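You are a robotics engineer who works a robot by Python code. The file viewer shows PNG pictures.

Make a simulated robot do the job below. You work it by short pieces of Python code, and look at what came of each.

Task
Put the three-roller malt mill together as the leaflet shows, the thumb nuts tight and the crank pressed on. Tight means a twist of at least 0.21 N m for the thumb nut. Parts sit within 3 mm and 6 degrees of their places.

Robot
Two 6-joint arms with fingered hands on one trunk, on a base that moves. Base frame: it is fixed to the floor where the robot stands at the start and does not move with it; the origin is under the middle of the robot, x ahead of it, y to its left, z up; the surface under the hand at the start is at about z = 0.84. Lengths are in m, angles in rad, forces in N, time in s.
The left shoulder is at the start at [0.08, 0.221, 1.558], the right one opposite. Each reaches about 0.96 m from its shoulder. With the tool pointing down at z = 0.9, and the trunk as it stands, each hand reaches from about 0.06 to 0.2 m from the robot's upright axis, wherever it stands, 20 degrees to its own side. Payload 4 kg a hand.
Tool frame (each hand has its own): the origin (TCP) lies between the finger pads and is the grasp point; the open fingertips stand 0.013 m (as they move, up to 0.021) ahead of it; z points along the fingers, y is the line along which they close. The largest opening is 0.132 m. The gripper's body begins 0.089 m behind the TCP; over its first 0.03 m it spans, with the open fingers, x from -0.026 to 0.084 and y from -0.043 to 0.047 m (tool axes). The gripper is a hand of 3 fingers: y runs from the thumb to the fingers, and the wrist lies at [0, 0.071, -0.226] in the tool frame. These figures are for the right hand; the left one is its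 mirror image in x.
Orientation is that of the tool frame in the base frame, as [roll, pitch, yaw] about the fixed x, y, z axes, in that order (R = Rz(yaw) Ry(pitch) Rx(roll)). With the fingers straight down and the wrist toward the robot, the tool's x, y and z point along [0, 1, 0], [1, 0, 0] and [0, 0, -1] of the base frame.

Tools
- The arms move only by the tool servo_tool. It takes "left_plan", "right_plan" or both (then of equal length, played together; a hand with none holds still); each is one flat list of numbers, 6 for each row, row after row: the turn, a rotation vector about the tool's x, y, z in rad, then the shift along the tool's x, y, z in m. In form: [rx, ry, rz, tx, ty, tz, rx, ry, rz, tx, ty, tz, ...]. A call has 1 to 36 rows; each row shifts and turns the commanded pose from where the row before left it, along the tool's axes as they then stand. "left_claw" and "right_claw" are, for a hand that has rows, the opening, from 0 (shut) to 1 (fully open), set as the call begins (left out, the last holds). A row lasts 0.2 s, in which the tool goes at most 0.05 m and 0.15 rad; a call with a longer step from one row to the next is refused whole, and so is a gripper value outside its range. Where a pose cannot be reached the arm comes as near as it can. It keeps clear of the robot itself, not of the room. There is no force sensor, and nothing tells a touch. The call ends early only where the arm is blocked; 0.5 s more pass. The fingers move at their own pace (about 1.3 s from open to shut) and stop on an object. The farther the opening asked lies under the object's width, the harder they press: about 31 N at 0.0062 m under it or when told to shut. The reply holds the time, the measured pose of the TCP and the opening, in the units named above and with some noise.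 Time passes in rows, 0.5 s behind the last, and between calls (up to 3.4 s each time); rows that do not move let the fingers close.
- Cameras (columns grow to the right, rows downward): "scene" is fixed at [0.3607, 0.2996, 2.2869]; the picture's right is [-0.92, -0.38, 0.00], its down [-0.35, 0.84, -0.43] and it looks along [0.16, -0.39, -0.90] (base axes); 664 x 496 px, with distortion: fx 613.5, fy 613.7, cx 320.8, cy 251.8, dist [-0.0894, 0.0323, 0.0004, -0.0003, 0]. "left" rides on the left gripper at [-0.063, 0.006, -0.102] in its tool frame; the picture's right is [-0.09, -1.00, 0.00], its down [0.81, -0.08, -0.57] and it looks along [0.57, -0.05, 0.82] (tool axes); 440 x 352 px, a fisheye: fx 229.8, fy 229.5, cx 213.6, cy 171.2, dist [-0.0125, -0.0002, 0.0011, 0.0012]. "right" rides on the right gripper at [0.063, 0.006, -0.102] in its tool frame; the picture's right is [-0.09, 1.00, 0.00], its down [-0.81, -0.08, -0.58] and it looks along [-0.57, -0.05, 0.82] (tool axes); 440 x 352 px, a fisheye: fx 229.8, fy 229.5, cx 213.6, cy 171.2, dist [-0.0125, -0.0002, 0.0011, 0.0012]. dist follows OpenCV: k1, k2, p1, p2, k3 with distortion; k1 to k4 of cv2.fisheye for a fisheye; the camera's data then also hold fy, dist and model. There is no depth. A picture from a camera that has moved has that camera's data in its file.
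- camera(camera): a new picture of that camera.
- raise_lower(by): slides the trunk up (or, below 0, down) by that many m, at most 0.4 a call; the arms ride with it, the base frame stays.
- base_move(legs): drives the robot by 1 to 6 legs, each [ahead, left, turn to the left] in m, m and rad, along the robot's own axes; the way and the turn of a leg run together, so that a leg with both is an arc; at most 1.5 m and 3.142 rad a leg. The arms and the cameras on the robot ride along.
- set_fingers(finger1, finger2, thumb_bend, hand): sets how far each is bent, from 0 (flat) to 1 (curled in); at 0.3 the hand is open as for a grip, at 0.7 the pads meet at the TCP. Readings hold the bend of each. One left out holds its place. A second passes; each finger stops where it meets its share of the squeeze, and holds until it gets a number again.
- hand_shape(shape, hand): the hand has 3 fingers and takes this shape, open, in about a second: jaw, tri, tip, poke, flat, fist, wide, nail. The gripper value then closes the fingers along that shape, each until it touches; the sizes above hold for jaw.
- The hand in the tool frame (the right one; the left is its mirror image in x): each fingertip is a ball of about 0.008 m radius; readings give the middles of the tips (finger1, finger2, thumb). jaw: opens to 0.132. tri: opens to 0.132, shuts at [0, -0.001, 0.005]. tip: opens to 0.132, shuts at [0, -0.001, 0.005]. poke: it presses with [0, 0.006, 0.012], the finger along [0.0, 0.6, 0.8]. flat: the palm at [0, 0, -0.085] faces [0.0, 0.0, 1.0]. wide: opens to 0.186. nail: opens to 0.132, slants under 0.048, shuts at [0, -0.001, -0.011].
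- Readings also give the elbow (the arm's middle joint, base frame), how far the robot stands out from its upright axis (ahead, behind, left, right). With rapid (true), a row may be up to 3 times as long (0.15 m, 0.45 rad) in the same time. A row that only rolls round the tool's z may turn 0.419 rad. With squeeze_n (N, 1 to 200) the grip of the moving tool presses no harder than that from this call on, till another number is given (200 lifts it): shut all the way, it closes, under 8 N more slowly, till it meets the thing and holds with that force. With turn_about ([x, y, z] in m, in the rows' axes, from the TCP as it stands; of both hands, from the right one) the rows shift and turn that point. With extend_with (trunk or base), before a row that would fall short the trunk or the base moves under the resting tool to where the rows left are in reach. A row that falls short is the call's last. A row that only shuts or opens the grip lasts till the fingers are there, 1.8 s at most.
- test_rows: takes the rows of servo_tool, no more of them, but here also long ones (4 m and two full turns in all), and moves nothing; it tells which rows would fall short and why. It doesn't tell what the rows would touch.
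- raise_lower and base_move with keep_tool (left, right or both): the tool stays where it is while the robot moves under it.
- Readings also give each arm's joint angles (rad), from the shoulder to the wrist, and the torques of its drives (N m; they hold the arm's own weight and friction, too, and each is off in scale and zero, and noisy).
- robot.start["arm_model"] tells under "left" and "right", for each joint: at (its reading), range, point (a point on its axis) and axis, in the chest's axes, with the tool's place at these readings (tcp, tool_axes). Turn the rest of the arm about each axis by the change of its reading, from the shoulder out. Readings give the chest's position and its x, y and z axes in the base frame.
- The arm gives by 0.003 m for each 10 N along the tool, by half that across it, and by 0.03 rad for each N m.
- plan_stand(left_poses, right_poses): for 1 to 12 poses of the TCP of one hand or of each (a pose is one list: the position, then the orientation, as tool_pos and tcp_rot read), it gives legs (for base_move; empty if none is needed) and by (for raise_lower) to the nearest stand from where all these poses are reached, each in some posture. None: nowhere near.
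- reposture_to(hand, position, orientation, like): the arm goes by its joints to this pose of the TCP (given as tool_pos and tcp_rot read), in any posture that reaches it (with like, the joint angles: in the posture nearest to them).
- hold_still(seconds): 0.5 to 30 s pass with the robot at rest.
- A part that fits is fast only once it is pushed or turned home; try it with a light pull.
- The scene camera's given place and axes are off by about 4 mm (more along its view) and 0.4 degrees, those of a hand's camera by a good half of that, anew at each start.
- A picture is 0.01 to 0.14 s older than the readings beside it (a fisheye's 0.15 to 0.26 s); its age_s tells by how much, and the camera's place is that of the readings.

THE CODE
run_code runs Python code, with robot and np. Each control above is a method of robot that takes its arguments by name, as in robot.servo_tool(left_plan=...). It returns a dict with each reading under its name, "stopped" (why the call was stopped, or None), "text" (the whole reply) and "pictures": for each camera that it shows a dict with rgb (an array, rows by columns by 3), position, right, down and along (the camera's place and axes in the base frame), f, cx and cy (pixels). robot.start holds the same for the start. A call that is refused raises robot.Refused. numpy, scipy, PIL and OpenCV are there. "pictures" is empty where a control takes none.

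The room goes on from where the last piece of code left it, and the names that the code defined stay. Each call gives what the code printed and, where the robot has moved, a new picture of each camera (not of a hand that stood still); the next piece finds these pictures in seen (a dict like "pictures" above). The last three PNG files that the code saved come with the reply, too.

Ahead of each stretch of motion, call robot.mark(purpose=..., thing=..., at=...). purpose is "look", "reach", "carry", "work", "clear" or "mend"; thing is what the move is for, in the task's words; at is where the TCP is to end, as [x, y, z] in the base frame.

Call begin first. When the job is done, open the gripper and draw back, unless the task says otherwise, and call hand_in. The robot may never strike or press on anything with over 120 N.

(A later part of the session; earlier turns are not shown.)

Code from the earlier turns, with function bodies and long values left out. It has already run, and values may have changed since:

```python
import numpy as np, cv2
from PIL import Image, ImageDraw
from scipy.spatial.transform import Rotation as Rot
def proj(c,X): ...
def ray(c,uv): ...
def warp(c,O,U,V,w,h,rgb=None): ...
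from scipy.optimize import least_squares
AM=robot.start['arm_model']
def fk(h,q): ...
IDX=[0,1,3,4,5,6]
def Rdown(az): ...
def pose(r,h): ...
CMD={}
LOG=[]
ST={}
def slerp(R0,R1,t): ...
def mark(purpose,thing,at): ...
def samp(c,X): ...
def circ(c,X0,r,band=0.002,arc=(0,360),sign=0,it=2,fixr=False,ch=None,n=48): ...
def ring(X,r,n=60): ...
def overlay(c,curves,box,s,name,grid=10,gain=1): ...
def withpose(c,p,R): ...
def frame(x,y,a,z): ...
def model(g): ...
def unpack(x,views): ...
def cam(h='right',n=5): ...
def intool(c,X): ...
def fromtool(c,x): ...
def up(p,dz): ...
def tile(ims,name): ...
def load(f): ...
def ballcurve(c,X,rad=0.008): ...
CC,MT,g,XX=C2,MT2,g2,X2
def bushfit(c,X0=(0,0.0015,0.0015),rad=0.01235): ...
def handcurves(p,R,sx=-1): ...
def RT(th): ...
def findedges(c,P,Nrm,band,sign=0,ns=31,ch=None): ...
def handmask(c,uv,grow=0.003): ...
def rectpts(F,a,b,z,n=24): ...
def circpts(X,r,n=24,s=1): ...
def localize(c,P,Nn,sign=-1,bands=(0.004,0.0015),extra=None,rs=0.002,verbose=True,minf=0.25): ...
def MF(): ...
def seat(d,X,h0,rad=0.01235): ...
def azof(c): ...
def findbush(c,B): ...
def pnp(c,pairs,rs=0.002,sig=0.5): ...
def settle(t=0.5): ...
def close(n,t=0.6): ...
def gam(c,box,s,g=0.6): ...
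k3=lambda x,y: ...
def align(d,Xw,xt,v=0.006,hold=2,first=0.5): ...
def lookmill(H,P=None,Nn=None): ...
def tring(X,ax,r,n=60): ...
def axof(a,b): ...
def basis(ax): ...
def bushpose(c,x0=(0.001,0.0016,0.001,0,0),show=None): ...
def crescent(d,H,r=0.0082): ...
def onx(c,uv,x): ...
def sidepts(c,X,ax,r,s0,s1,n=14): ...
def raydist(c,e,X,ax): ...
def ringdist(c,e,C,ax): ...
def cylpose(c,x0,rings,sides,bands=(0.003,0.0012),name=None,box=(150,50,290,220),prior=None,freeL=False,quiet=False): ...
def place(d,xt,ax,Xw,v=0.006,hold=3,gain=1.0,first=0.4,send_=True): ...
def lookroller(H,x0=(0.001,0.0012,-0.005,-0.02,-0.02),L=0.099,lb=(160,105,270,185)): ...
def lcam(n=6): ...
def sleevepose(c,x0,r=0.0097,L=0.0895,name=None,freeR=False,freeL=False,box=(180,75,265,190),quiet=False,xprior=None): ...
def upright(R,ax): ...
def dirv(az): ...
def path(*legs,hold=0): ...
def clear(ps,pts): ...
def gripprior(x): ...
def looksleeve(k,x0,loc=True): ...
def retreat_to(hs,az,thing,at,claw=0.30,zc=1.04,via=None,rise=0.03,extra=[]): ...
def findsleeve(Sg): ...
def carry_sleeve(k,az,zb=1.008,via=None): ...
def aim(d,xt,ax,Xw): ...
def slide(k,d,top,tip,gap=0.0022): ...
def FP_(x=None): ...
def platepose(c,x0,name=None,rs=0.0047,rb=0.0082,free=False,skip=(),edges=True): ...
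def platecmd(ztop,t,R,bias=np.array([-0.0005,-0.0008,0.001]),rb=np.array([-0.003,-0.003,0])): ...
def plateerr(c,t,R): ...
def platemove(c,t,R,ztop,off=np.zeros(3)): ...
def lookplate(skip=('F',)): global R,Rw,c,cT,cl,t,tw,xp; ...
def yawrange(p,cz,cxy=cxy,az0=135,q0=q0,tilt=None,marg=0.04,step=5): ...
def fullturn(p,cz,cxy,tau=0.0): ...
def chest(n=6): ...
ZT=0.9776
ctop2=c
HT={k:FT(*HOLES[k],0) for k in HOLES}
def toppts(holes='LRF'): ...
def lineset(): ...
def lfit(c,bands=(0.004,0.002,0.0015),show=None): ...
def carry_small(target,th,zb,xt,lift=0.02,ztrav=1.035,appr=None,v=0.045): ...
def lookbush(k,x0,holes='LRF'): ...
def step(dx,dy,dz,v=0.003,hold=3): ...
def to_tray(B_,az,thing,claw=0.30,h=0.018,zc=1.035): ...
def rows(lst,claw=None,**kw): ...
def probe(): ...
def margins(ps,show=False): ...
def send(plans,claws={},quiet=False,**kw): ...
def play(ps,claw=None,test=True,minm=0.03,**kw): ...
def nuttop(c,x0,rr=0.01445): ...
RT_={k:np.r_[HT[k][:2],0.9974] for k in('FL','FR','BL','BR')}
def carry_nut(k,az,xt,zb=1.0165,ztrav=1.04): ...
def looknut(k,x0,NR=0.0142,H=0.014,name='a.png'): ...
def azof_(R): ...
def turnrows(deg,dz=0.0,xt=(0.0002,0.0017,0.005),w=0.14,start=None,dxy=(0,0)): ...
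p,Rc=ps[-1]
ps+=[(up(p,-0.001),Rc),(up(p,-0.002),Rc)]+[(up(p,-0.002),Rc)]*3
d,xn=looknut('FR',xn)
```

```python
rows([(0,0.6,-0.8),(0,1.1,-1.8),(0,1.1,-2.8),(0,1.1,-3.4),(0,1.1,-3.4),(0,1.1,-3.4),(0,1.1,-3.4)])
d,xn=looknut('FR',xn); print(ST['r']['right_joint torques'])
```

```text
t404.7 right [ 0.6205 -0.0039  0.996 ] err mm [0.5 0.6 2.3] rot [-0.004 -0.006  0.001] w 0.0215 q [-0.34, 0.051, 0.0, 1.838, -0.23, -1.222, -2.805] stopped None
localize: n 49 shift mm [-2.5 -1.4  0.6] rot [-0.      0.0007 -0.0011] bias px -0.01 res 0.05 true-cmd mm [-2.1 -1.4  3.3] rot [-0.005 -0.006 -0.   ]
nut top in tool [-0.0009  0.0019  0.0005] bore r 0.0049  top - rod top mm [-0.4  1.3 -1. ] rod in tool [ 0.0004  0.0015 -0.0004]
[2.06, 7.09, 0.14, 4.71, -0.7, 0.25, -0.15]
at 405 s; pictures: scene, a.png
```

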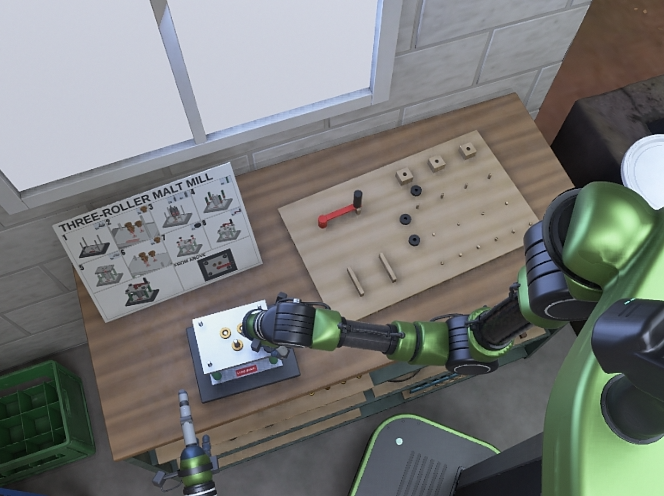

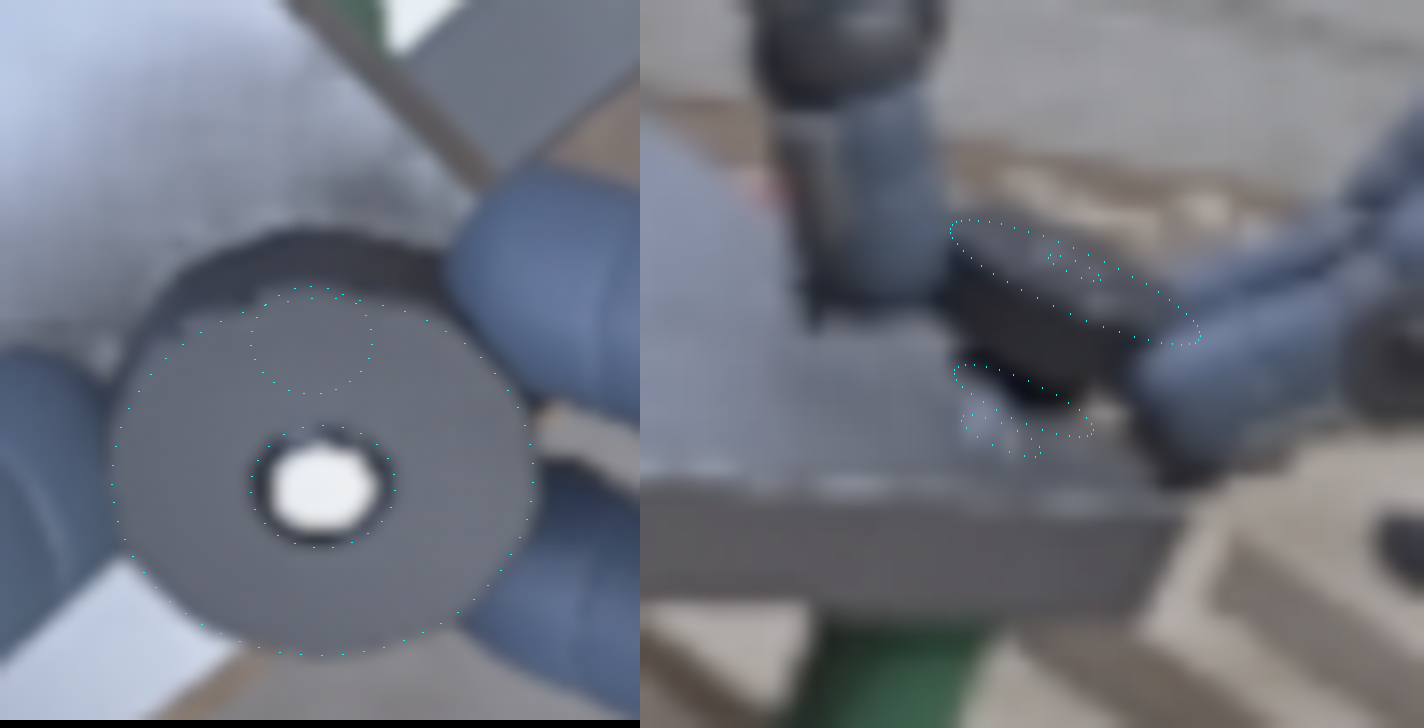

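```python
def nutheight(c,k,show=None,h0=0.0):
    "height of the nut's top over the rod's top, from the parallax of the two in one picture"
    d=localize(c,*toppts(''),bands=(0.004,0.0015,0.001),verbose=False); Xr=RT_[k]
    Xr,rr,e=circ(d,Xr,0.0033,band=0.0012,sign=-1,it=3)
    Xn,rn,e2=circ(d,up(Xr,h0),0.0142,band=0.002,ch=None,arc=(0,360),it=3,fixr=True,n=72)
    v=ray(d,proj(d,Xn)); o=d['position']; u=(Xr-o)[:2]; t=(u@u)/(v[:2]@u); h=o[2]+t*v[2]-Xr[2]
    if show: overlay(dict(d,rgb=255*(c['rgb']/255)**0.7),[ring(Xr,rr,24),ring(Xn,rn,72)],(180,115,260,195),9,show,0)
    print('nut top - rod top %.2f mm'%(h*1000),'rod r %.4f'%rr,'rod top in tool',intool(d,Xr).round(4)); return h,d,Xr
nutheight(d,'FR')
ps=turnrows(80,0.0,dxy=(0,0.0003)); print(len(ps),margins(ps))
play(ps+[ps[-1]]*3)
c=cam('right',8); h,d,Xr=nutheight(c,'FR','a.png',-0.0005); print(ST['r']['right_joint torques'],ST['r']['right_fingertips'])
```

```text
nut top - rod top -0.36 mm rod r 0.0033 rod top in tool [-0.0005  0.0019 -0.0004]
11 0.08782785954983341
t407.6 right [ 0.6186 -0.0073  0.9954] err mm [-0.1 -1.3  1.7] rot [-0.001 -0.004  0.01 ] w 0.0221 q [-0.435, 0.257, 0.0, 1.574, -0.731, -1.925, -1.553] stopped None
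nut top - rod top -0.93 mm rod r 0.0032 rod top in tool [ 0.0001  0.0016 -0.0014]
[0.52, 11.8, 0.4, 4.77, 0.19, 0.25, 0.39] [[0.0118, 0.0179, 0.0043], [-0.0115, 0.018, 0.0053], [-0.0006, -0.0178, 0.0045]]
at 408 s; pictures: scene, right, a.png
```

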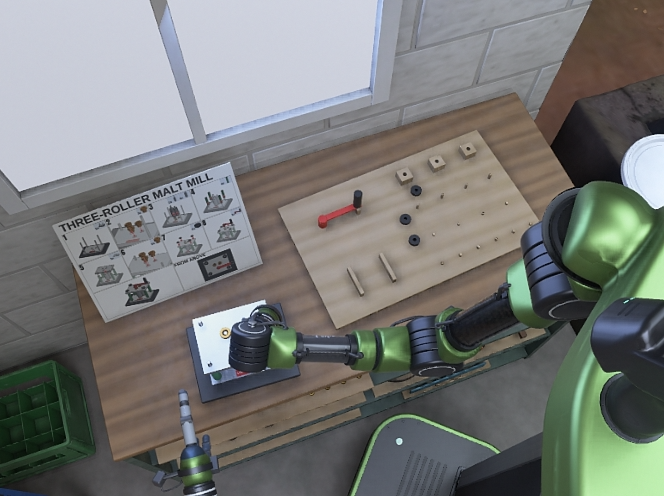

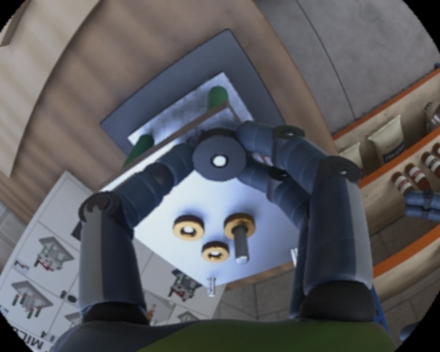

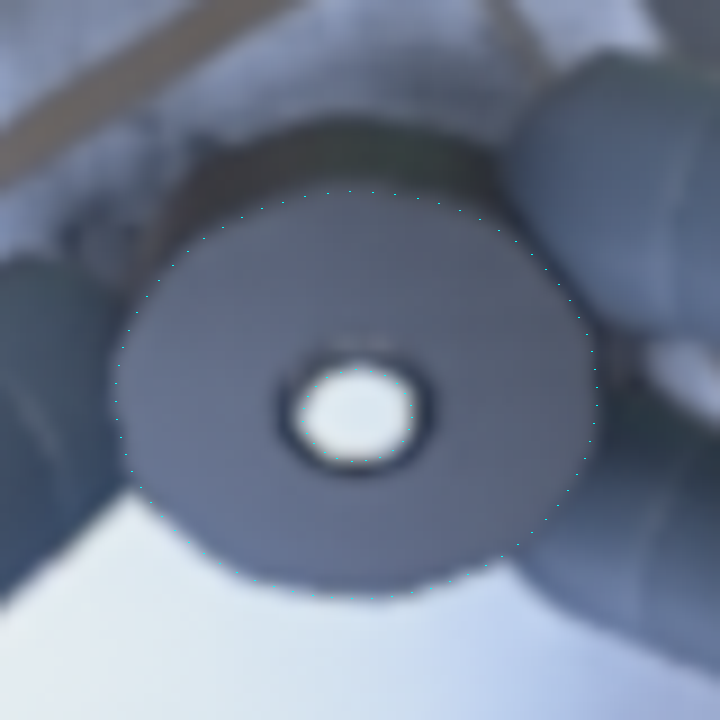

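```python
cT=withpose(ctop2,*MT['right']); print(ctop2['tips'])
im=warp(cT,[0,-0.11,-0.08],[0,0.0001,0],[0,0,0.0001],800,1000,255*(ctop2['rgb']/255)**0.7); im=Image.fromarray(im); dr=ImageDraw.Draw(im)
for y in range(-110,-30,10): dr.text(((y+110)*10,0),str(y),fill=(255,255,0)); dr.line([(y+110)*10,0,(y+110)*10,15],fill=(255,255,0))
for z in range(-80,20,10): dr.text((0,(z+80)*10),str(z),fill=(255,255,0))
t_=ctop2['tips'][2]*1e4; x_,y_=t_[1]+1100,t_[2]+800; dr.ellipse([x_-80,y_-80,x_+80,y_+80],outline=(255,0,0)); im.save('a.png')
```

```text
[[ 0.0122  0.0749  0.0056]
 [-0.0119  0.0745  0.0056]
 [-0.0002 -0.0752  0.0049]]
at 408 s; pictures: a.png
```

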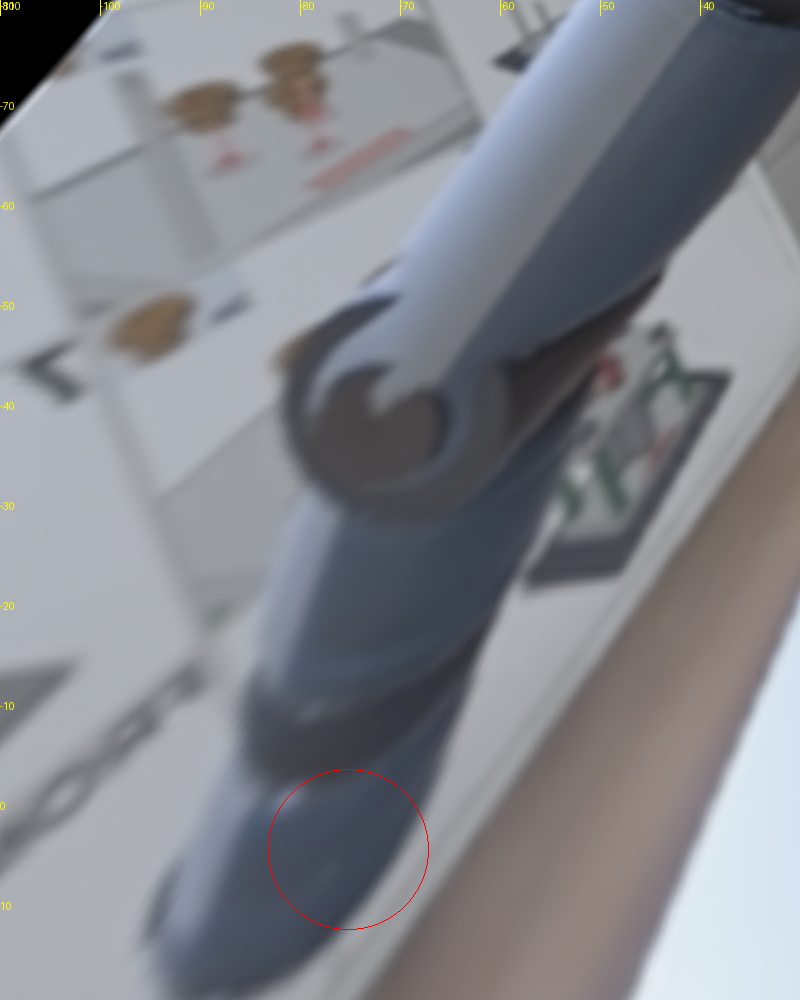

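```python
def axis_cmd(d,Xw):
    "place of a world point in the command frame, from a localized view"
    return d['cmd'][0]+d['cmd'][1]@intool(d,Xw)
p0,R0=CMD['right']; C=RT_['FR']+np.array([0.0017,0.0003,0]); a0=azof_(R0); print(a0,axis_cmd(d,RT_['FR'])-RT_['FR'])
azo=150; ps=[]
for f,g,zz in ((0,0,0.004),(0.05,0,0.008),(0.2,0.08,0.009),(0.35,0.22,0.009),(0.5,0.42,0.009),(0.65,0.62,0.009),(0.8,0.8,0.009),(0.93,0.93,0.009),(1,1,0.009)):
    Rr=Rot.from_rotvec([0,0,np.radians(azo-a0)*f]).as_matrix()@R0
    ps.append((np.r_[(C+Rr@np.array([0,-0.0017+0.036*g,0]))[:2],p0[2]+zz],Rr))
play(ps+[ps[-1]]*3,0.82)
c=cam('right',8); d=localize(c,*toppts(''),bands=(0.004,0.0015,0.001)); print(c['tips'],((fromtool(d,c['tips'][2])-RT_['FR'])*1000).round(1))
cl=lcam(10); u,v=proj(cl,RT_['FR']).round().astype(int); q=fromtool(d,c['tips'][2]); w=cl['position']-q; w/=np.linalg.norm(w)
tile([overlay(dict(d,rgb=255*(c['rgb']/255)**0.7),[ring(up(RT_['FR'],-0.001),0.0142)],(70,110,200,220),7,None,0),overlay(dict(cl,rgb=255*(cl['rgb']/255)**0.7),[ring(up(RT_['FR'],-0.001),0.0142),tring(q,w,0.008,30)],(u-26,v-40,u+60,v+30),9,None,0).rotate(90,expand=True)],'a.png')
```

```text
100.00000000000003 [ 0.0018  0.0016 -0.0023]
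t410.1 right [0.5905 0.0103 1.0022] err mm [ 2.1 -0.9 -0.5] rot [-0.004 -0.002  0.005] w 0.109 q [-0.482, 0.058, 0.0, 1.854, -0.578, -1.496, -2.224] stopped None
localize: n 52 shift mm [-1.8 -0.3  1.2] rot [ 0.0003  0.0007 -0.0032] bias px -0.10 res 0.09 true-cmd mm [-0.6 -0.8  0.8] rot [-0.006 -0.001  0.001]
[[ 0.0122  0.0618  0.0059]
 [-0.0126  0.0617  0.0044]
 [ 0.0004 -0.063   0.0046]] [ 25.8 -15.2   1.7]
at 410 s; pictures: scene, right, a.png
```

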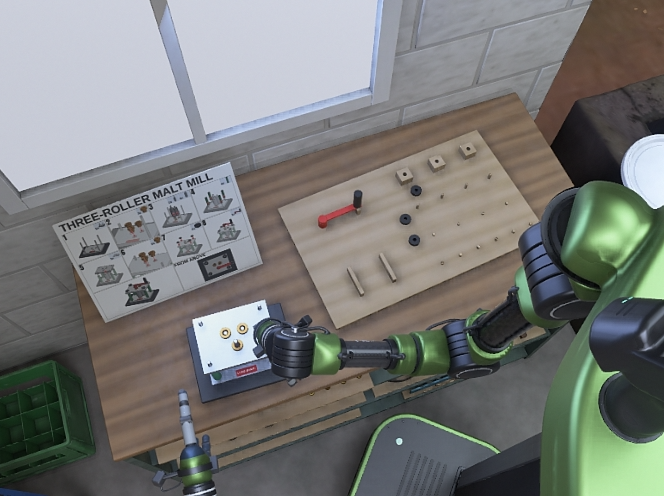

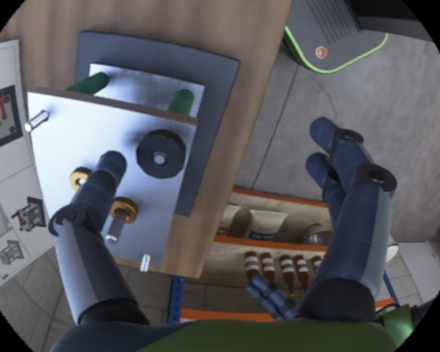

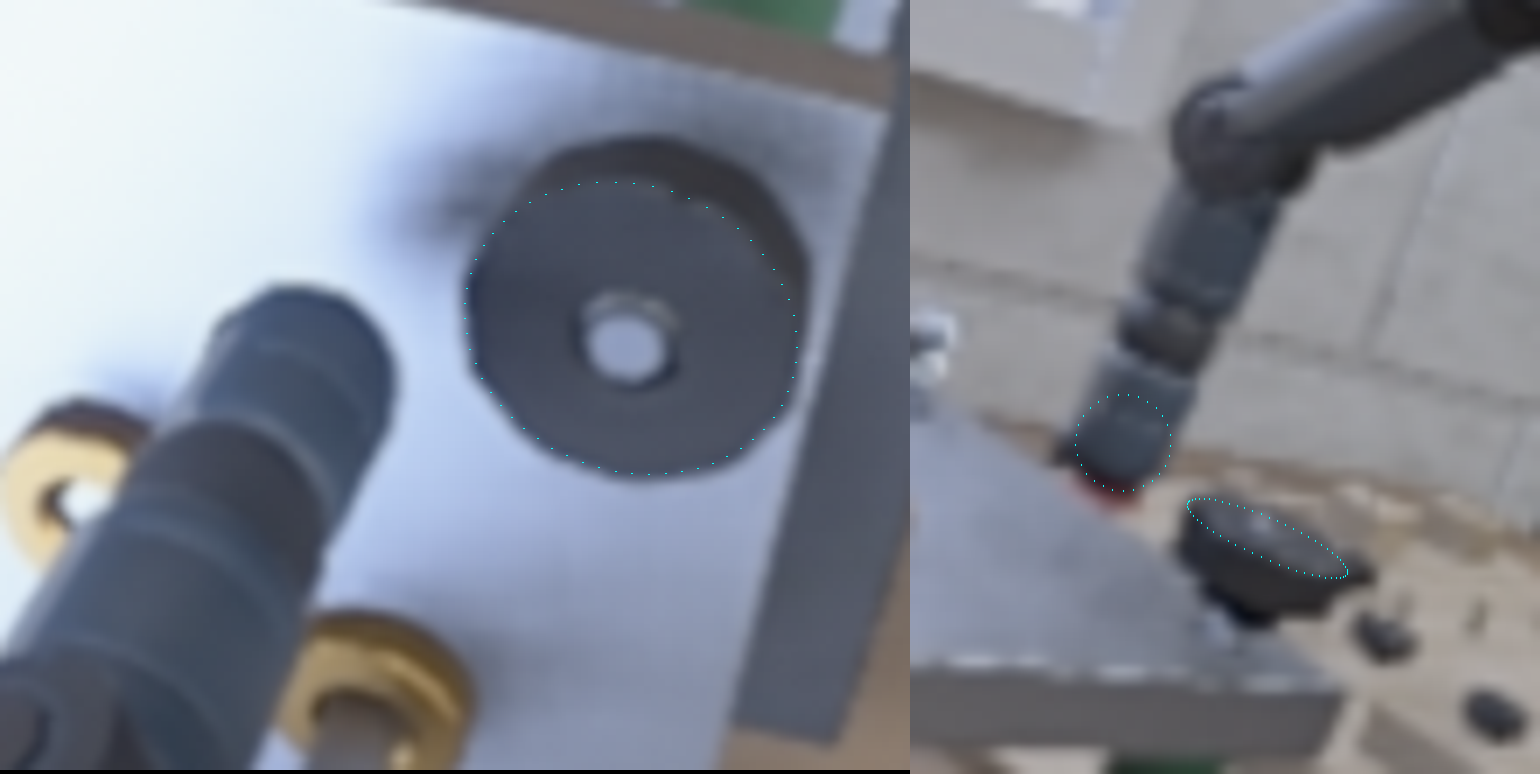

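```python
TH_=np.array([0.0002,-0.0632,0.0044])
def orbit(k,deg,z0,z1,rho=0.0203,off=(0.0013,0.0006,-0.001),stepdeg=17,lead=45,out=0):
    p0,R0=CMD['right']; C=RT_[k]+np.array(off); t0=p0+R0@TH_; v=t0-C; a0=np.arctan2(v[1],v[0]); r0=np.hypot(*v[:2]); azy=np.radians(azof_(R0))
    n=int(np.ceil(deg/stepdeg)); ps=[]
    for i in range(1,n+1):
        g=deg*i/n; a=a0-np.radians(g); f=min(1,g/lead) if lead else 1; fz=min(1,g/(0.6*lead)) if lead else 1
        da=np.degrees((a-azy+np.pi)%(2*np.pi)-np.pi); rr=rho+0.0014*np.exp(-(da/38)**2)
        rr=r0+(rr-r0)*f
        if out and deg-g<out: rr+=0.005*(1-(deg-g)/out)
        z=z0+(z1-z0)*g/deg+off[2]; z=t0[2]+(z-t0[2])*fz
        ps.append((np.r_[C[:2]+rr*np.array([np.cos(a),np.sin(a)]),z]-R0@TH_,R0))
    return ps
def nuth(k,h0,show='a.png'):
    c=cam('right',8); d=localize(c,*toppts(''),bands=(0.004,0.0015,0.001)); cl=lcam(10)
    Xr,rr,e=circ(d,RT_[k],0.0033,band=0.0015,sign=-1,it=3); a=np.degrees(np.arctan2(*(d['position']-Xr)[1::-1]))
    best=None
    Xn,rn,e2=circ(d,up(RT_[k],h0),0.0142,band=0.002,arc=(a+75,a+285),it=3,fixr=True,n=60,sign=1)
    v=ray(d,proj(d,Xn)); o=d['position']; u=(RT_[k]-o)[:2]; t=(u@u)/(v[:2]@u); h=o[2]+t*v[2]-RT_[k][2]
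    print('nut top - rod top %.2f mm'%(h*1000),'rod seen - model',((Xr-RT_[k])*1000).round(1),'thumb',((fromtool(d,c['tips'][2])-RT_[k])*1000).round(1),ST['r']['right_joint torques'])
    u,v=proj(d,RT_[k]).round().astype(int); u2,v2=proj(cl,RT_[k]).round().astype(int)
    tile([overlay(dict(d,rgb=255*(c['rgb']/255)**0.7),[ring(RT_[k],0.0033,24),ring(up(RT_[k],h),0.0142,72)],(u-45,v-50,u+45,v+40),8,None,0),overlay(dict(cl,rgb=255*(cl['rgb']/255)**0.7),[ring(up(RT_[k],h),0.0142),ring(HT[k],0.0046,16)],(u2-30,v2-30,u2+30,v2+30),12,None,0).rotate(90,expand=True)],show)
    return h,d
ps=orbit('FR',360,0.9918,0.9900); print(len(ps),margins(ps))
play(ps+[ps[-1]]*3)
h,d=nuth('FR',-0.004)
```

```text
22 0.4620785665444882
t415.2 right [0.5813 0.0143 0.9924] err mm [ 0.7 -1.5 -1. ] rot [-0.005 -0.004  0.005] w 0.109 q [-0.499, 0.037, 0.0, 1.845, -0.586, -1.48, -2.194] stopped None
localize: n 56 shift mm [-0.2 -1.5 -1.4] rot [ 0.0005  0.0011 -0.0016] bias px -0.07 res 0.10 true-cmd mm [ 0.1 -3.1 -2.5] rot [-0.005 -0.002  0.002]
nut top - rod top -0.80 mm rod seen - model [ 0.7 -0.7  0. ] thumb [ 19.6 -13.  -10.9] [-0.16, 8.44, 0.56, 6.57, -0.22, -0.33, 0.08]
at 415 s; pictures: scene, right, a.png
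```

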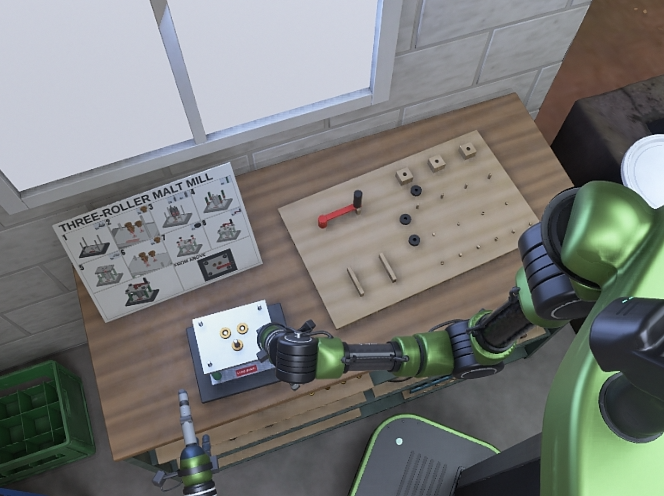

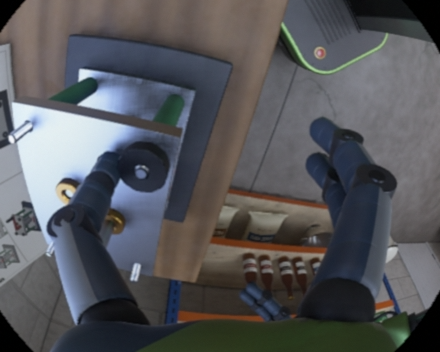

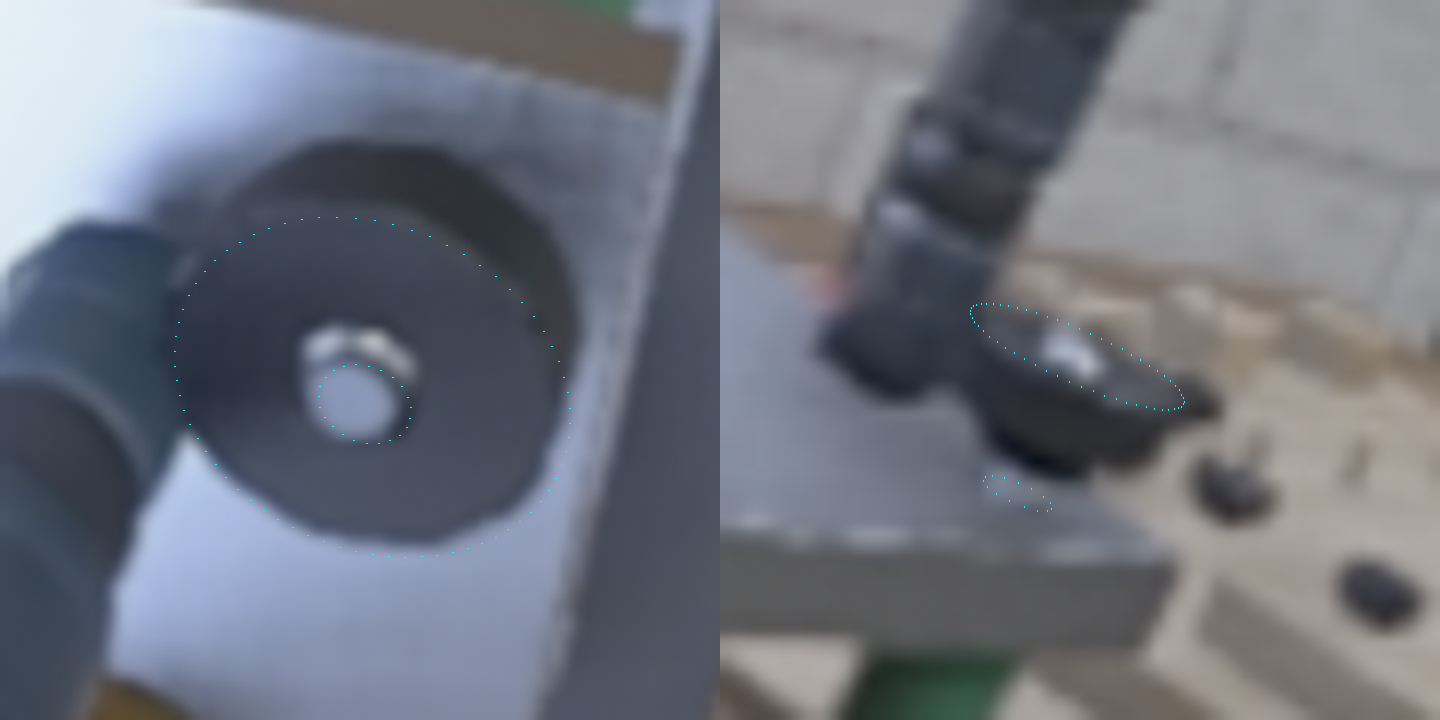

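```python
def nuth(k,show='a.png',c=None):
    c=cam('right',8) if c is None else c; d=localize(c,*toppts(''),bands=(0.004,0.0015,0.001),verbose=False); cl=lcam(10)
    Xr,rr,e=circ(d,RT_[k],0.0031,band=0.0018,sign=-1,it=3,fixr=True); a=np.arctan2(*(d['position']-Xr)[1::-1])
    an=a+np.radians(np.arange(0,360,4)); U=np.c_[np.cos(an),np.sin(an),0*an]; far=np.cos(an-a)<0.1; near=np.cos(an-a)>0.5
    hs_=np.arange(-0.010,0.004,0.0001); sc=[]
    for h in hs_:
        X=up(Xr,h); o,uv=samp(d,X+U*0.0147); i,_=samp(d,X+U*0.0137); ok=handmask(d,uv,0.0)
        g=np.log(o.sum(1)+10)-np.log(i.sum(1)+10); sc.append((np.clip(g,-.1,.25)*far*ok).sum()+(np.clip(-g,-.05,.15)*near*ok).sum())
    h=hs_[np.argmax(sc)]
    print('nut top - rod top %.1f mm'%(h*1000),'rod seen - model',((Xr-RT_[k])*1000).round(1),'thumb',((fromtool(d,c['tips'][2])-Xr)*1000).round(1),ST['r']['right_joint torques'])
    u,v=proj(d,RT_[k]).round().astype(int); u2,v2=proj(cl,RT_[k]).round().astype(int)
    tile([overlay(dict(d,rgb=255*(c['rgb']/255)**0.7),[ring(Xr,0.0031,24),ring(up(Xr,h),0.0142,72)],(u-45,v-50,u+45,v+40),8,None,0),overlay(dict(cl,rgb=255*(cl['rgb']/255)**0.7),[ring(up(RT_[k],h),0.0142),ring(HT[k],0.008,24)],(u2-30,v2-30,u2+30,v2+30),12,None,0).rotate(90,expand=True)],show)
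    return h,d,Xr
h,d,Xr=nuth('FR')
```

```text
nut top - rod top -2.6 mm rod seen - model [ 0.7 -0.7  0. ] thumb [ 19.  -12.3 -10.9] [-0.16, 8.44, 0.56, 6.57, -0.22, -0.33, 0.08]
at 415 s; pictures: a.png
```

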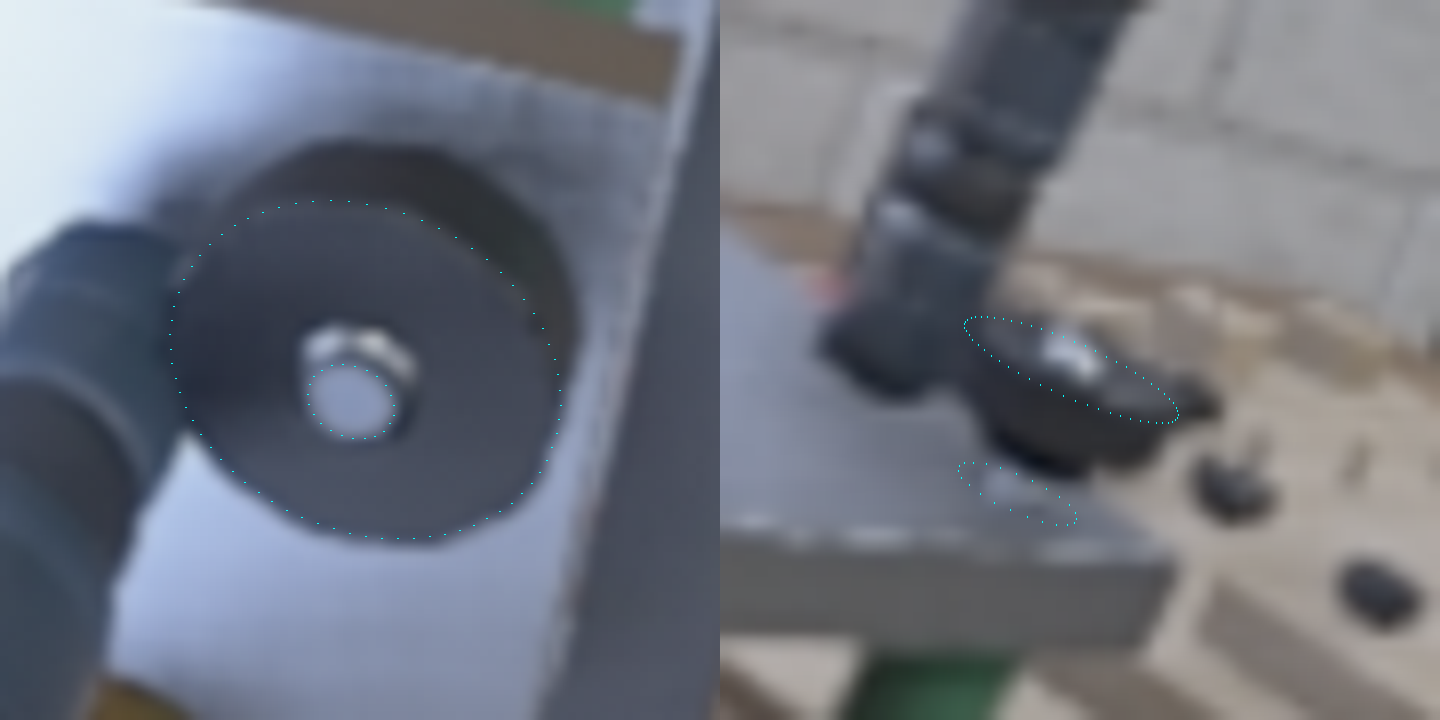

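```python
ps=orbit('FR',720,0.9905,0.9903,stepdeg=20,lead=20); print(len(ps))
play(ps); settle(0.5)
h,d,Xr=nuth('FR')
dl2=lfit(lcam(10))
```

```text
36
t423.2 right [0.5814 0.0152 0.9927] err mm [ 0.8 -0.6 -1. ] rot [-0.005 -0.004  0.005] w 0.1091 q [-0.497, 0.038, 0.0, 1.847, -0.586, -1.484, -2.197] stopped None
nut top - rod top -4.1 mm rod seen - model [ 1.1 -0.8  0. ] thumb [ 17.7 -11.8  -8.1] [-0.03, 7.58, 0.54, 6.45, -0.13, -0.31, -0.01]
left fit [-0.4  1.3 -0.4] [-0.0014 -0.0008  0.0015] res 0.24 114
at 424 s; pictures: scene, a.png
```

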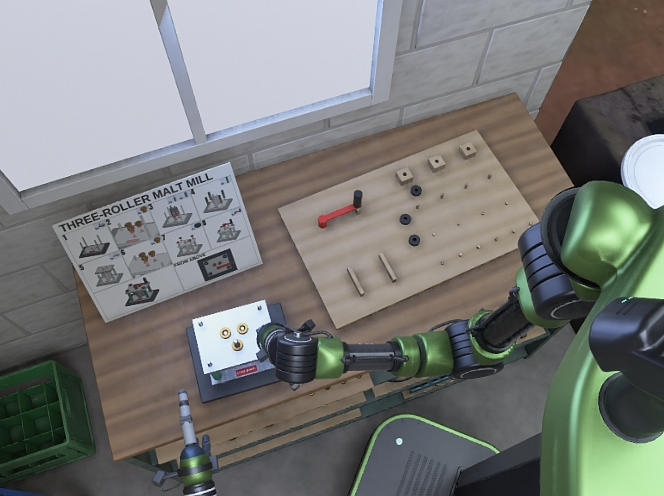

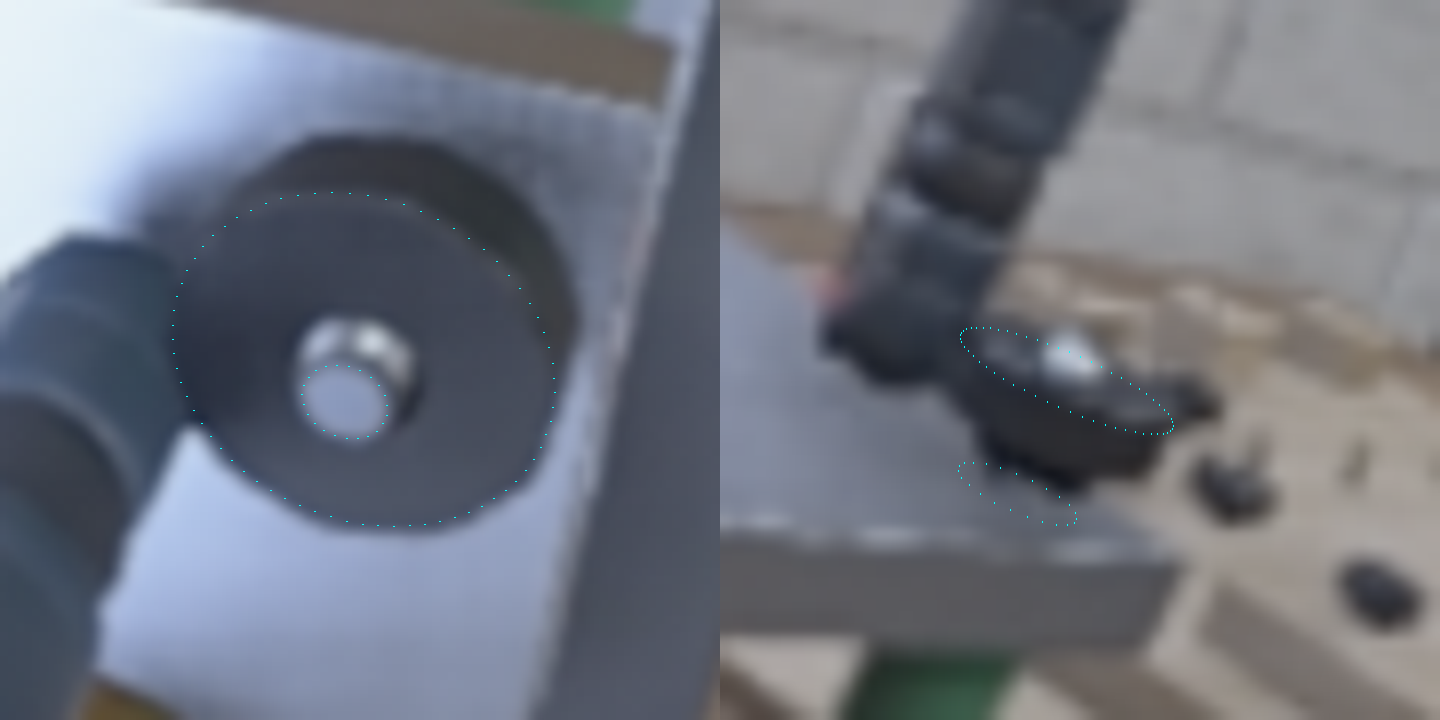

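```python
def radial(k):
    r=ST['r']; p,Rr=pose(r,'right'); tip=np.array(r['right_fingertips'][2]); v=p+Rr@tip-RT_[k]; vc=CMD['right'][0]+CMD['right'][1]@TH_-RT_[k]
    u=vc[:2]/np.linalg.norm(vc[:2]); print('  angle %.0f'%np.degrees(np.arctan2(u[1],u[0])),'cmd r %.1f read r %.1f'%(1000*vc[:2]@u,1000*v[:2]@u),'z %.1f'%(1000*(v[2]+0.9974-ZT)),'tip',tip,r['right_joint torques'])
ps=orbit('FR',360,0.9903,0.9903,rho=0.0188,stepdeg=15,lead=15)
for i in range(0,24,6):
    send({'right':ps[i:i+6]},quiet=True); radial('FR')
settle(0.5); h,d,Xr=nuth('FR')
```

```text
angle -118 cmd r 17.6 read r 20.2 z 11.5 tip [ 0.0005 -0.0623  0.0039] [-1.49, 7.85, 0.36, 7.08, 0.57, 0.29, 0.28]
  angle 146 cmd r 19.4 read r 22.4 z 10.5 tip [-0.0001 -0.0611  0.0039] [1.45, 9.52, 0.34, 8.05, -1.09, 0.93, 0.14]
  angle 57 cmd r 20.0 read r 22.1 z 13.0 tip [ 0.0003 -0.0697  0.0021] [1.73, 8.62, 0.21, 6.98, -1.15, -0.46, -0.03]
  angle -27 cmd r 19.7 read r 21.9 z 9.4 tip [ 0.0002 -0.064   0.0048] [0.67, 6.59, 0.17, 6.95, -0.2, -0.79, -0.07]
nut top - rod top -5.3 mm rod seen - model [ 1.1 -1.4  0. ] thumb [ 19.   -9.8 -10.8] [-0.14, 7.49, 0.27, 6.53, -0.24, -0.77, -0.06]
at 431 s; pictures: scene, a.png
```

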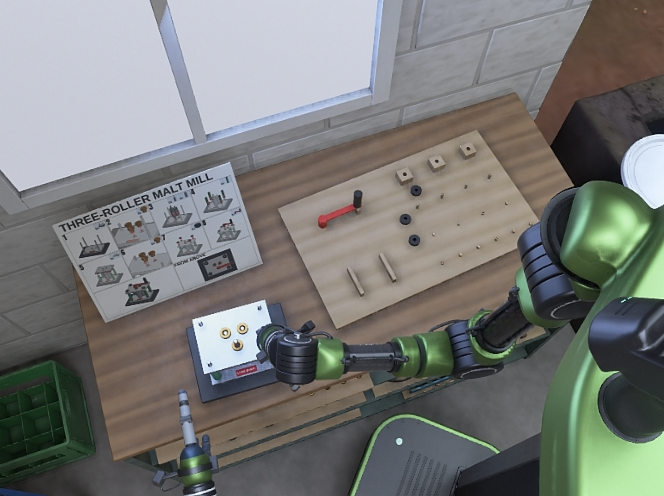

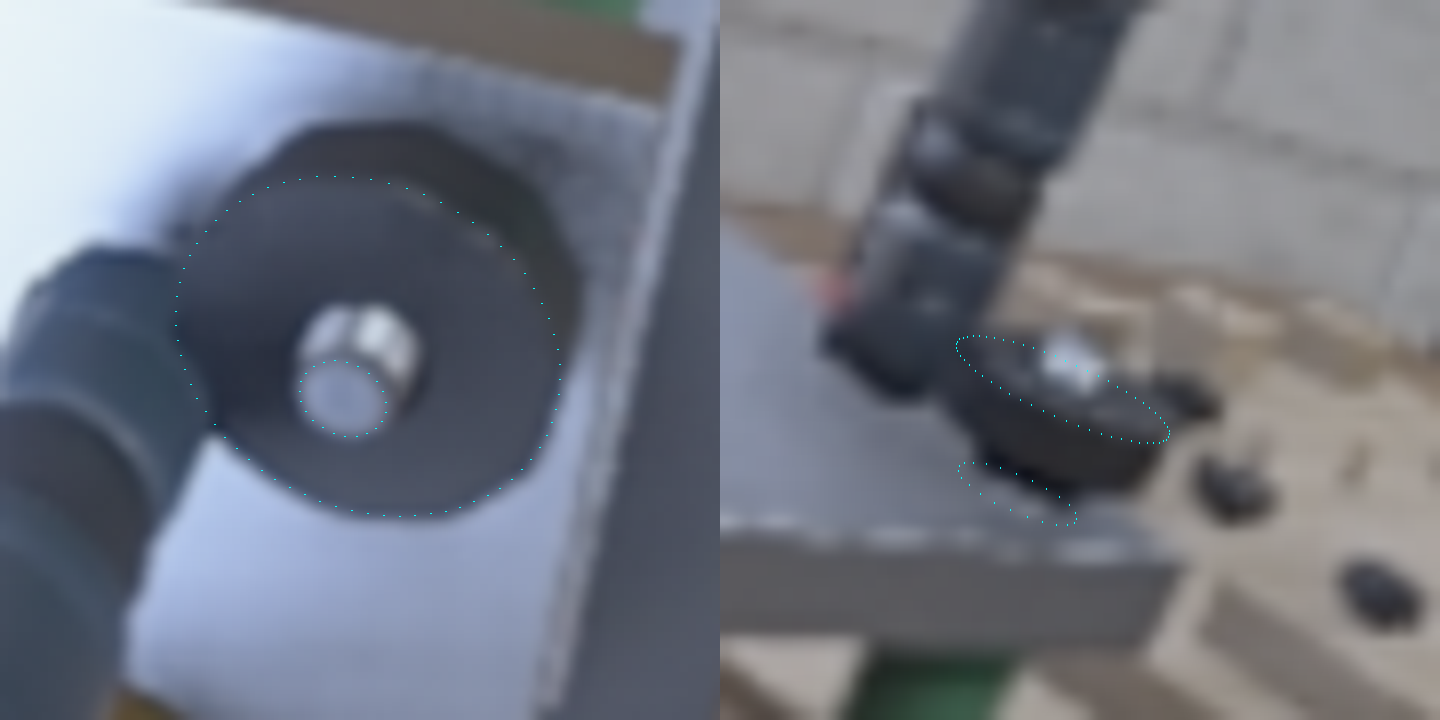

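```python
ps=orbit('FR',360,0.9903,0.9903,rho=0.0185,stepdeg=17,lead=15)
play(ps+[ps[-1]]*2); h,d,Xr=nuth('FR')
```

```text
t436.5 right [0.5812 0.0173 0.993 ] err mm [ 2.1  0.6 -0.7] rot [-0.004 -0.002  0.006] w 0.1094 q [-0.504, 0.038, 0.0, 1.848, -0.586, -1.485, -2.194] stopped None
nut top - rod top -5.8 mm rod seen - model [ 1.2 -1.6  0. ] thumb [ 19.1  -9.3 -10.1] [0.61, 6.01, 0.94, 6.9, -0.2, -0.73, -0.02]
at 437 s; pictures: scene, a.png
```

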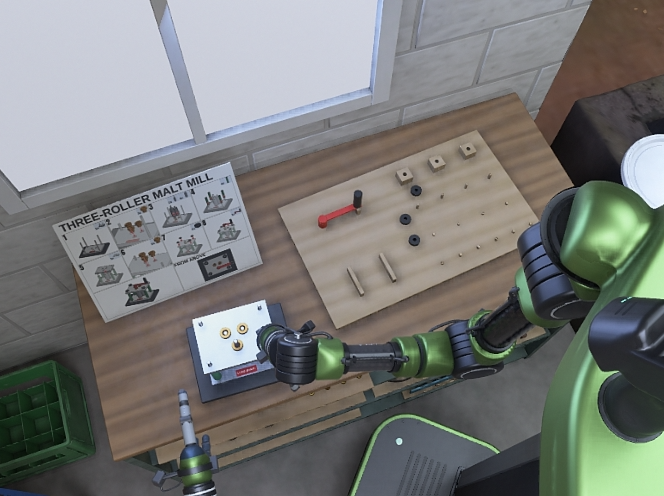

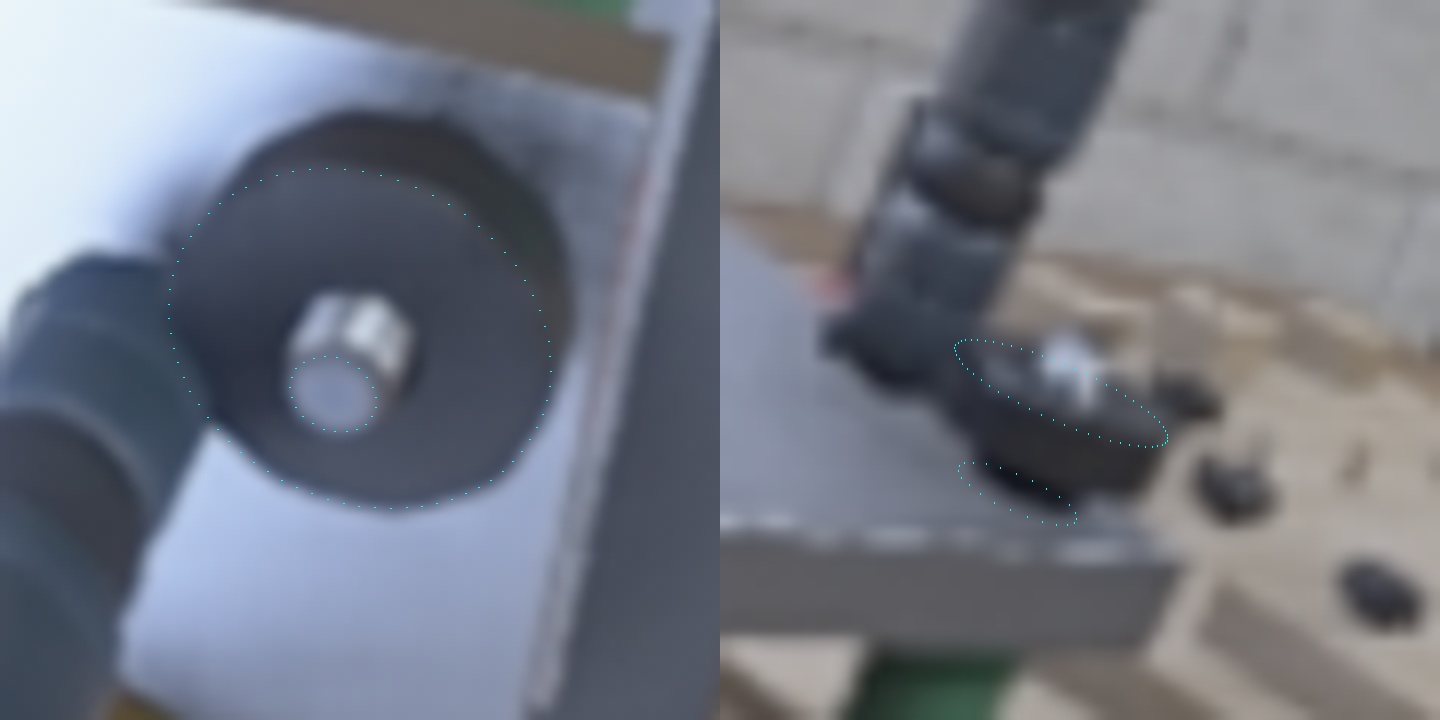

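```python
def chain(q):
    m=AM['right']; R=np.eye(3); t=np.zeros(3); out=[]
    for i in range(7):
        a=np.array(m['axis'][i],float); p=np.array(m['point'][i],float)
        if np.linalg.norm(a)<.5: continue
        a/=np.linalg.norm(a); pw,aw=R@p+t,R@a
        Ri=Rot.from_rotvec(a*(q[i]-m['at'][i])).as_matrix(); t=t+R@(p-Ri@p); R=R@Ri; out.append((pw,aw,R.copy()))
    return out,R@np.array(m['tcp'])+t
def Yg(q):
    ch,_=chain(q); g=np.array([0,0,9.81]); Y=np.zeros((6,24))
    for j in range(6):
        for i in range(j+1):
            w=np.cross(g,ch[i][1])*-1   # torque about axis i to hold a mass at r: a.(r x g)
            w=np.cross(g,ch[i][1]); Y[i,4*j]=w@(ch[j][0]-ch[i][0]); Y[i,4*j+1:4*j+4]=w@ch[j][2]
    return Y
D_=[(np.array(l[1]['right_joint angles']),np.array(l[1]['right_joint torques'])[IDX],l[1]['time_s'],l[1]['right_grip_width']) for l in LOG if 'right_joint torques' in l[1]]
D_=[x for x in D_ if not(126<x[2]<189 and x[3]<0.035) and not 284<x[2]<300 and not 394<x[2]]
Ys=np.array([Yg(x[0]) for x in D_]); Ts=np.array([x[1] for x in D_]); SG=np.array([.45,.7,.5,.1,.12,.06])
def fres(x): return np.r_[(((Ys@x[:24])*(1+x[24:30])+x[30:]-Ts)/SG).ravel(),x[:24]/5,x[24:30]/0.04]
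s=least_squares(fres,np.zeros(36),loss='cauchy'); GX=s.x
res=(Ys@GX[:24])*(1+GX[24:30])+GX[30:]-Ts; print(len(D_),'mad',(1.48*np.median(abs(res),0)).round(3),'scale',GX[24:30].round(3),'zero',GX[30:].round(2))
SG=1.48*np.median(abs(res),0)
def wrench(r,xt=(0,0.0017,0.005),tau=None):
    "force and moment that the hand puts on the thing, base axes"
    q=np.array(r['right_joint angles']); tau=np.array(r['right_joint torques'])[IDX] if tau is None else tau
    te=(tau-GX[30:])/(1+GX[24:30])-Yg(q)@GX[:24]; ch,_=chain(q); p,Rr,_=fk('right',q); P=p+Rr@np.array(xt)
    A=np.array([np.r_[np.cross(a,P-o),a] for o,a,_ in ch]); pri=np.array([30,30,30,0.12,0.12,2.0])
    M=np.r_[A/SG[:,None],np.diag(1/pri)]; W=np.linalg.lstsq(M,np.r_[te/SG,np.zeros(6)],rcond=None)[0]; sd=np.sqrt(np.diag(np.linalg.inv(M.T@M)))
    return W,sd
for l in LOG[-14:]:
    W,sd=wrench(l[1]); print(l[1]['time_s'],W.round(2))
print(sd.round(2))
```

```text
143 mad [0.429 0.585 0.376 0.073 0.086 0.051] scale [ 0.     0.004  0.001 -0.001 -0.007  0.003] zero [ 0.41 -1.32  0.32  0.26 -0.22  0.18]
395.1 [ 1.82  0.14 -6.75 -0.03  0.02 -0.01]
398.2 [0.83 0.19 0.7  0.02 0.03 0.08]
399.9 [-0.08  0.08  0.1   0.    0.02 -0.03]
403.2 [ 0.7  -4.52  0.2  -0.01 -0.01 -0.06]
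404.7 [ 3.18 -2.37 -7.38  0.02  0.02  0.04]
407.6 [ 2.48  1.48 -6.99  0.02  0.06 -0.12]
410.1 [-0.52 -0.56  0.87  0.04 -0.01 -0.01]
415.2 [-1.54  0.43 -0.2  -0.05  0.02 -0.08]
423.2 [-0.64 -0.04 -0.99 -0.01 -0.05 -0.01]
425.4 [-0.76  4.07 -0.41 -0.03  0.    0.13]
427.3 [ 4.48 -0.87  1.    0.01 -0.    0.14]
429.2 [-0.31 -3.12  0.88 -0.03  0.01 -0.23]
430.9 [-3.69 -0.85  0.44  0.05  0.01 -0.07]
436.5 [-3.41 -0.8  -0.32  0.05 -0.03 -0.1 ]
[0.66 0.53 0.93 0.11 0.11 0.07]
at 437 s; pictures: none, as the robot has not moved
```

```python
NOFF=np.array([0.0014,0.0009,0.0])
def regrip(k,az,z=ZT+0.0150,claw=0.31,off=NOFF):
    p0,R0=CMD['right']; Re=Rdown(az); pe=np.r_[(RT_[k]+off-Re@np.array([0,0.0014,0]))[:2],z]
    ps=[(p0+(pe-p0)*f+[0,0,dz],slerp(R0,Re,g)) for f,g,dz in ((0.2,0.02,0.001),(0.5,0.1,0.003),(0.75,0.2,0.004))]
    play(ps,test=False)
    n=max(3,int(np.ceil(abs(Rot.from_matrix(R0.T@Re).magnitude())*0.8/0.14)))
    ps=[(p0+(pe-p0)*min(1,0.75+0.25*(i+1)/2)+[0,0,0.004*(1-(i+1)/n)**1],slerp(R0,Re,0.2+0.8*(i+1)/n)) for i in range(n)]
    return play(ps+[ps[-1]]*2,claw)
mark('reach','thumb nut',up(HT['FR'],0.015))
regrip('FR',180)
h,d,Xr=nuth('FR'); print('rod axis in tool',intool(d,up(Xr,h)).round(4),wrench(ST['r'])[0].round(2))
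```

```text
t437.9 right [ 0.6092 -0.0002  0.9949] err mm [-0.  -0.4 -2. ] rot [-0.002 -0.001 -0.004] w 0.1082 q [-0.421, 0.07, 0.0, 1.815, -0.511, -1.395, -2.339] stopped None
t439.5 right [ 0.6181 -0.0061  0.9901] err mm [-1.2 -0.7 -2.5] rot [-0.002 -0.008  0.002] w 0.0354 q [-0.337, 0.044, 0.0, 1.836, -0.23, -1.21, -2.801] stopped None
nut top - rod top -4.9 mm rod seen - model [-0.5  0.8  0. ] thumb [23.4 -2.2 -6.4] [0.57, 9.65, 0.02, 7.26, -0.12, 0.11, 0.1]
rod axis in tool [-0.0025  0.0017 -0.0003] [-0.37 -0.03  0.44  0.    0.05 -0.02]
at 440 s; pictures: scene, right, a.png
```

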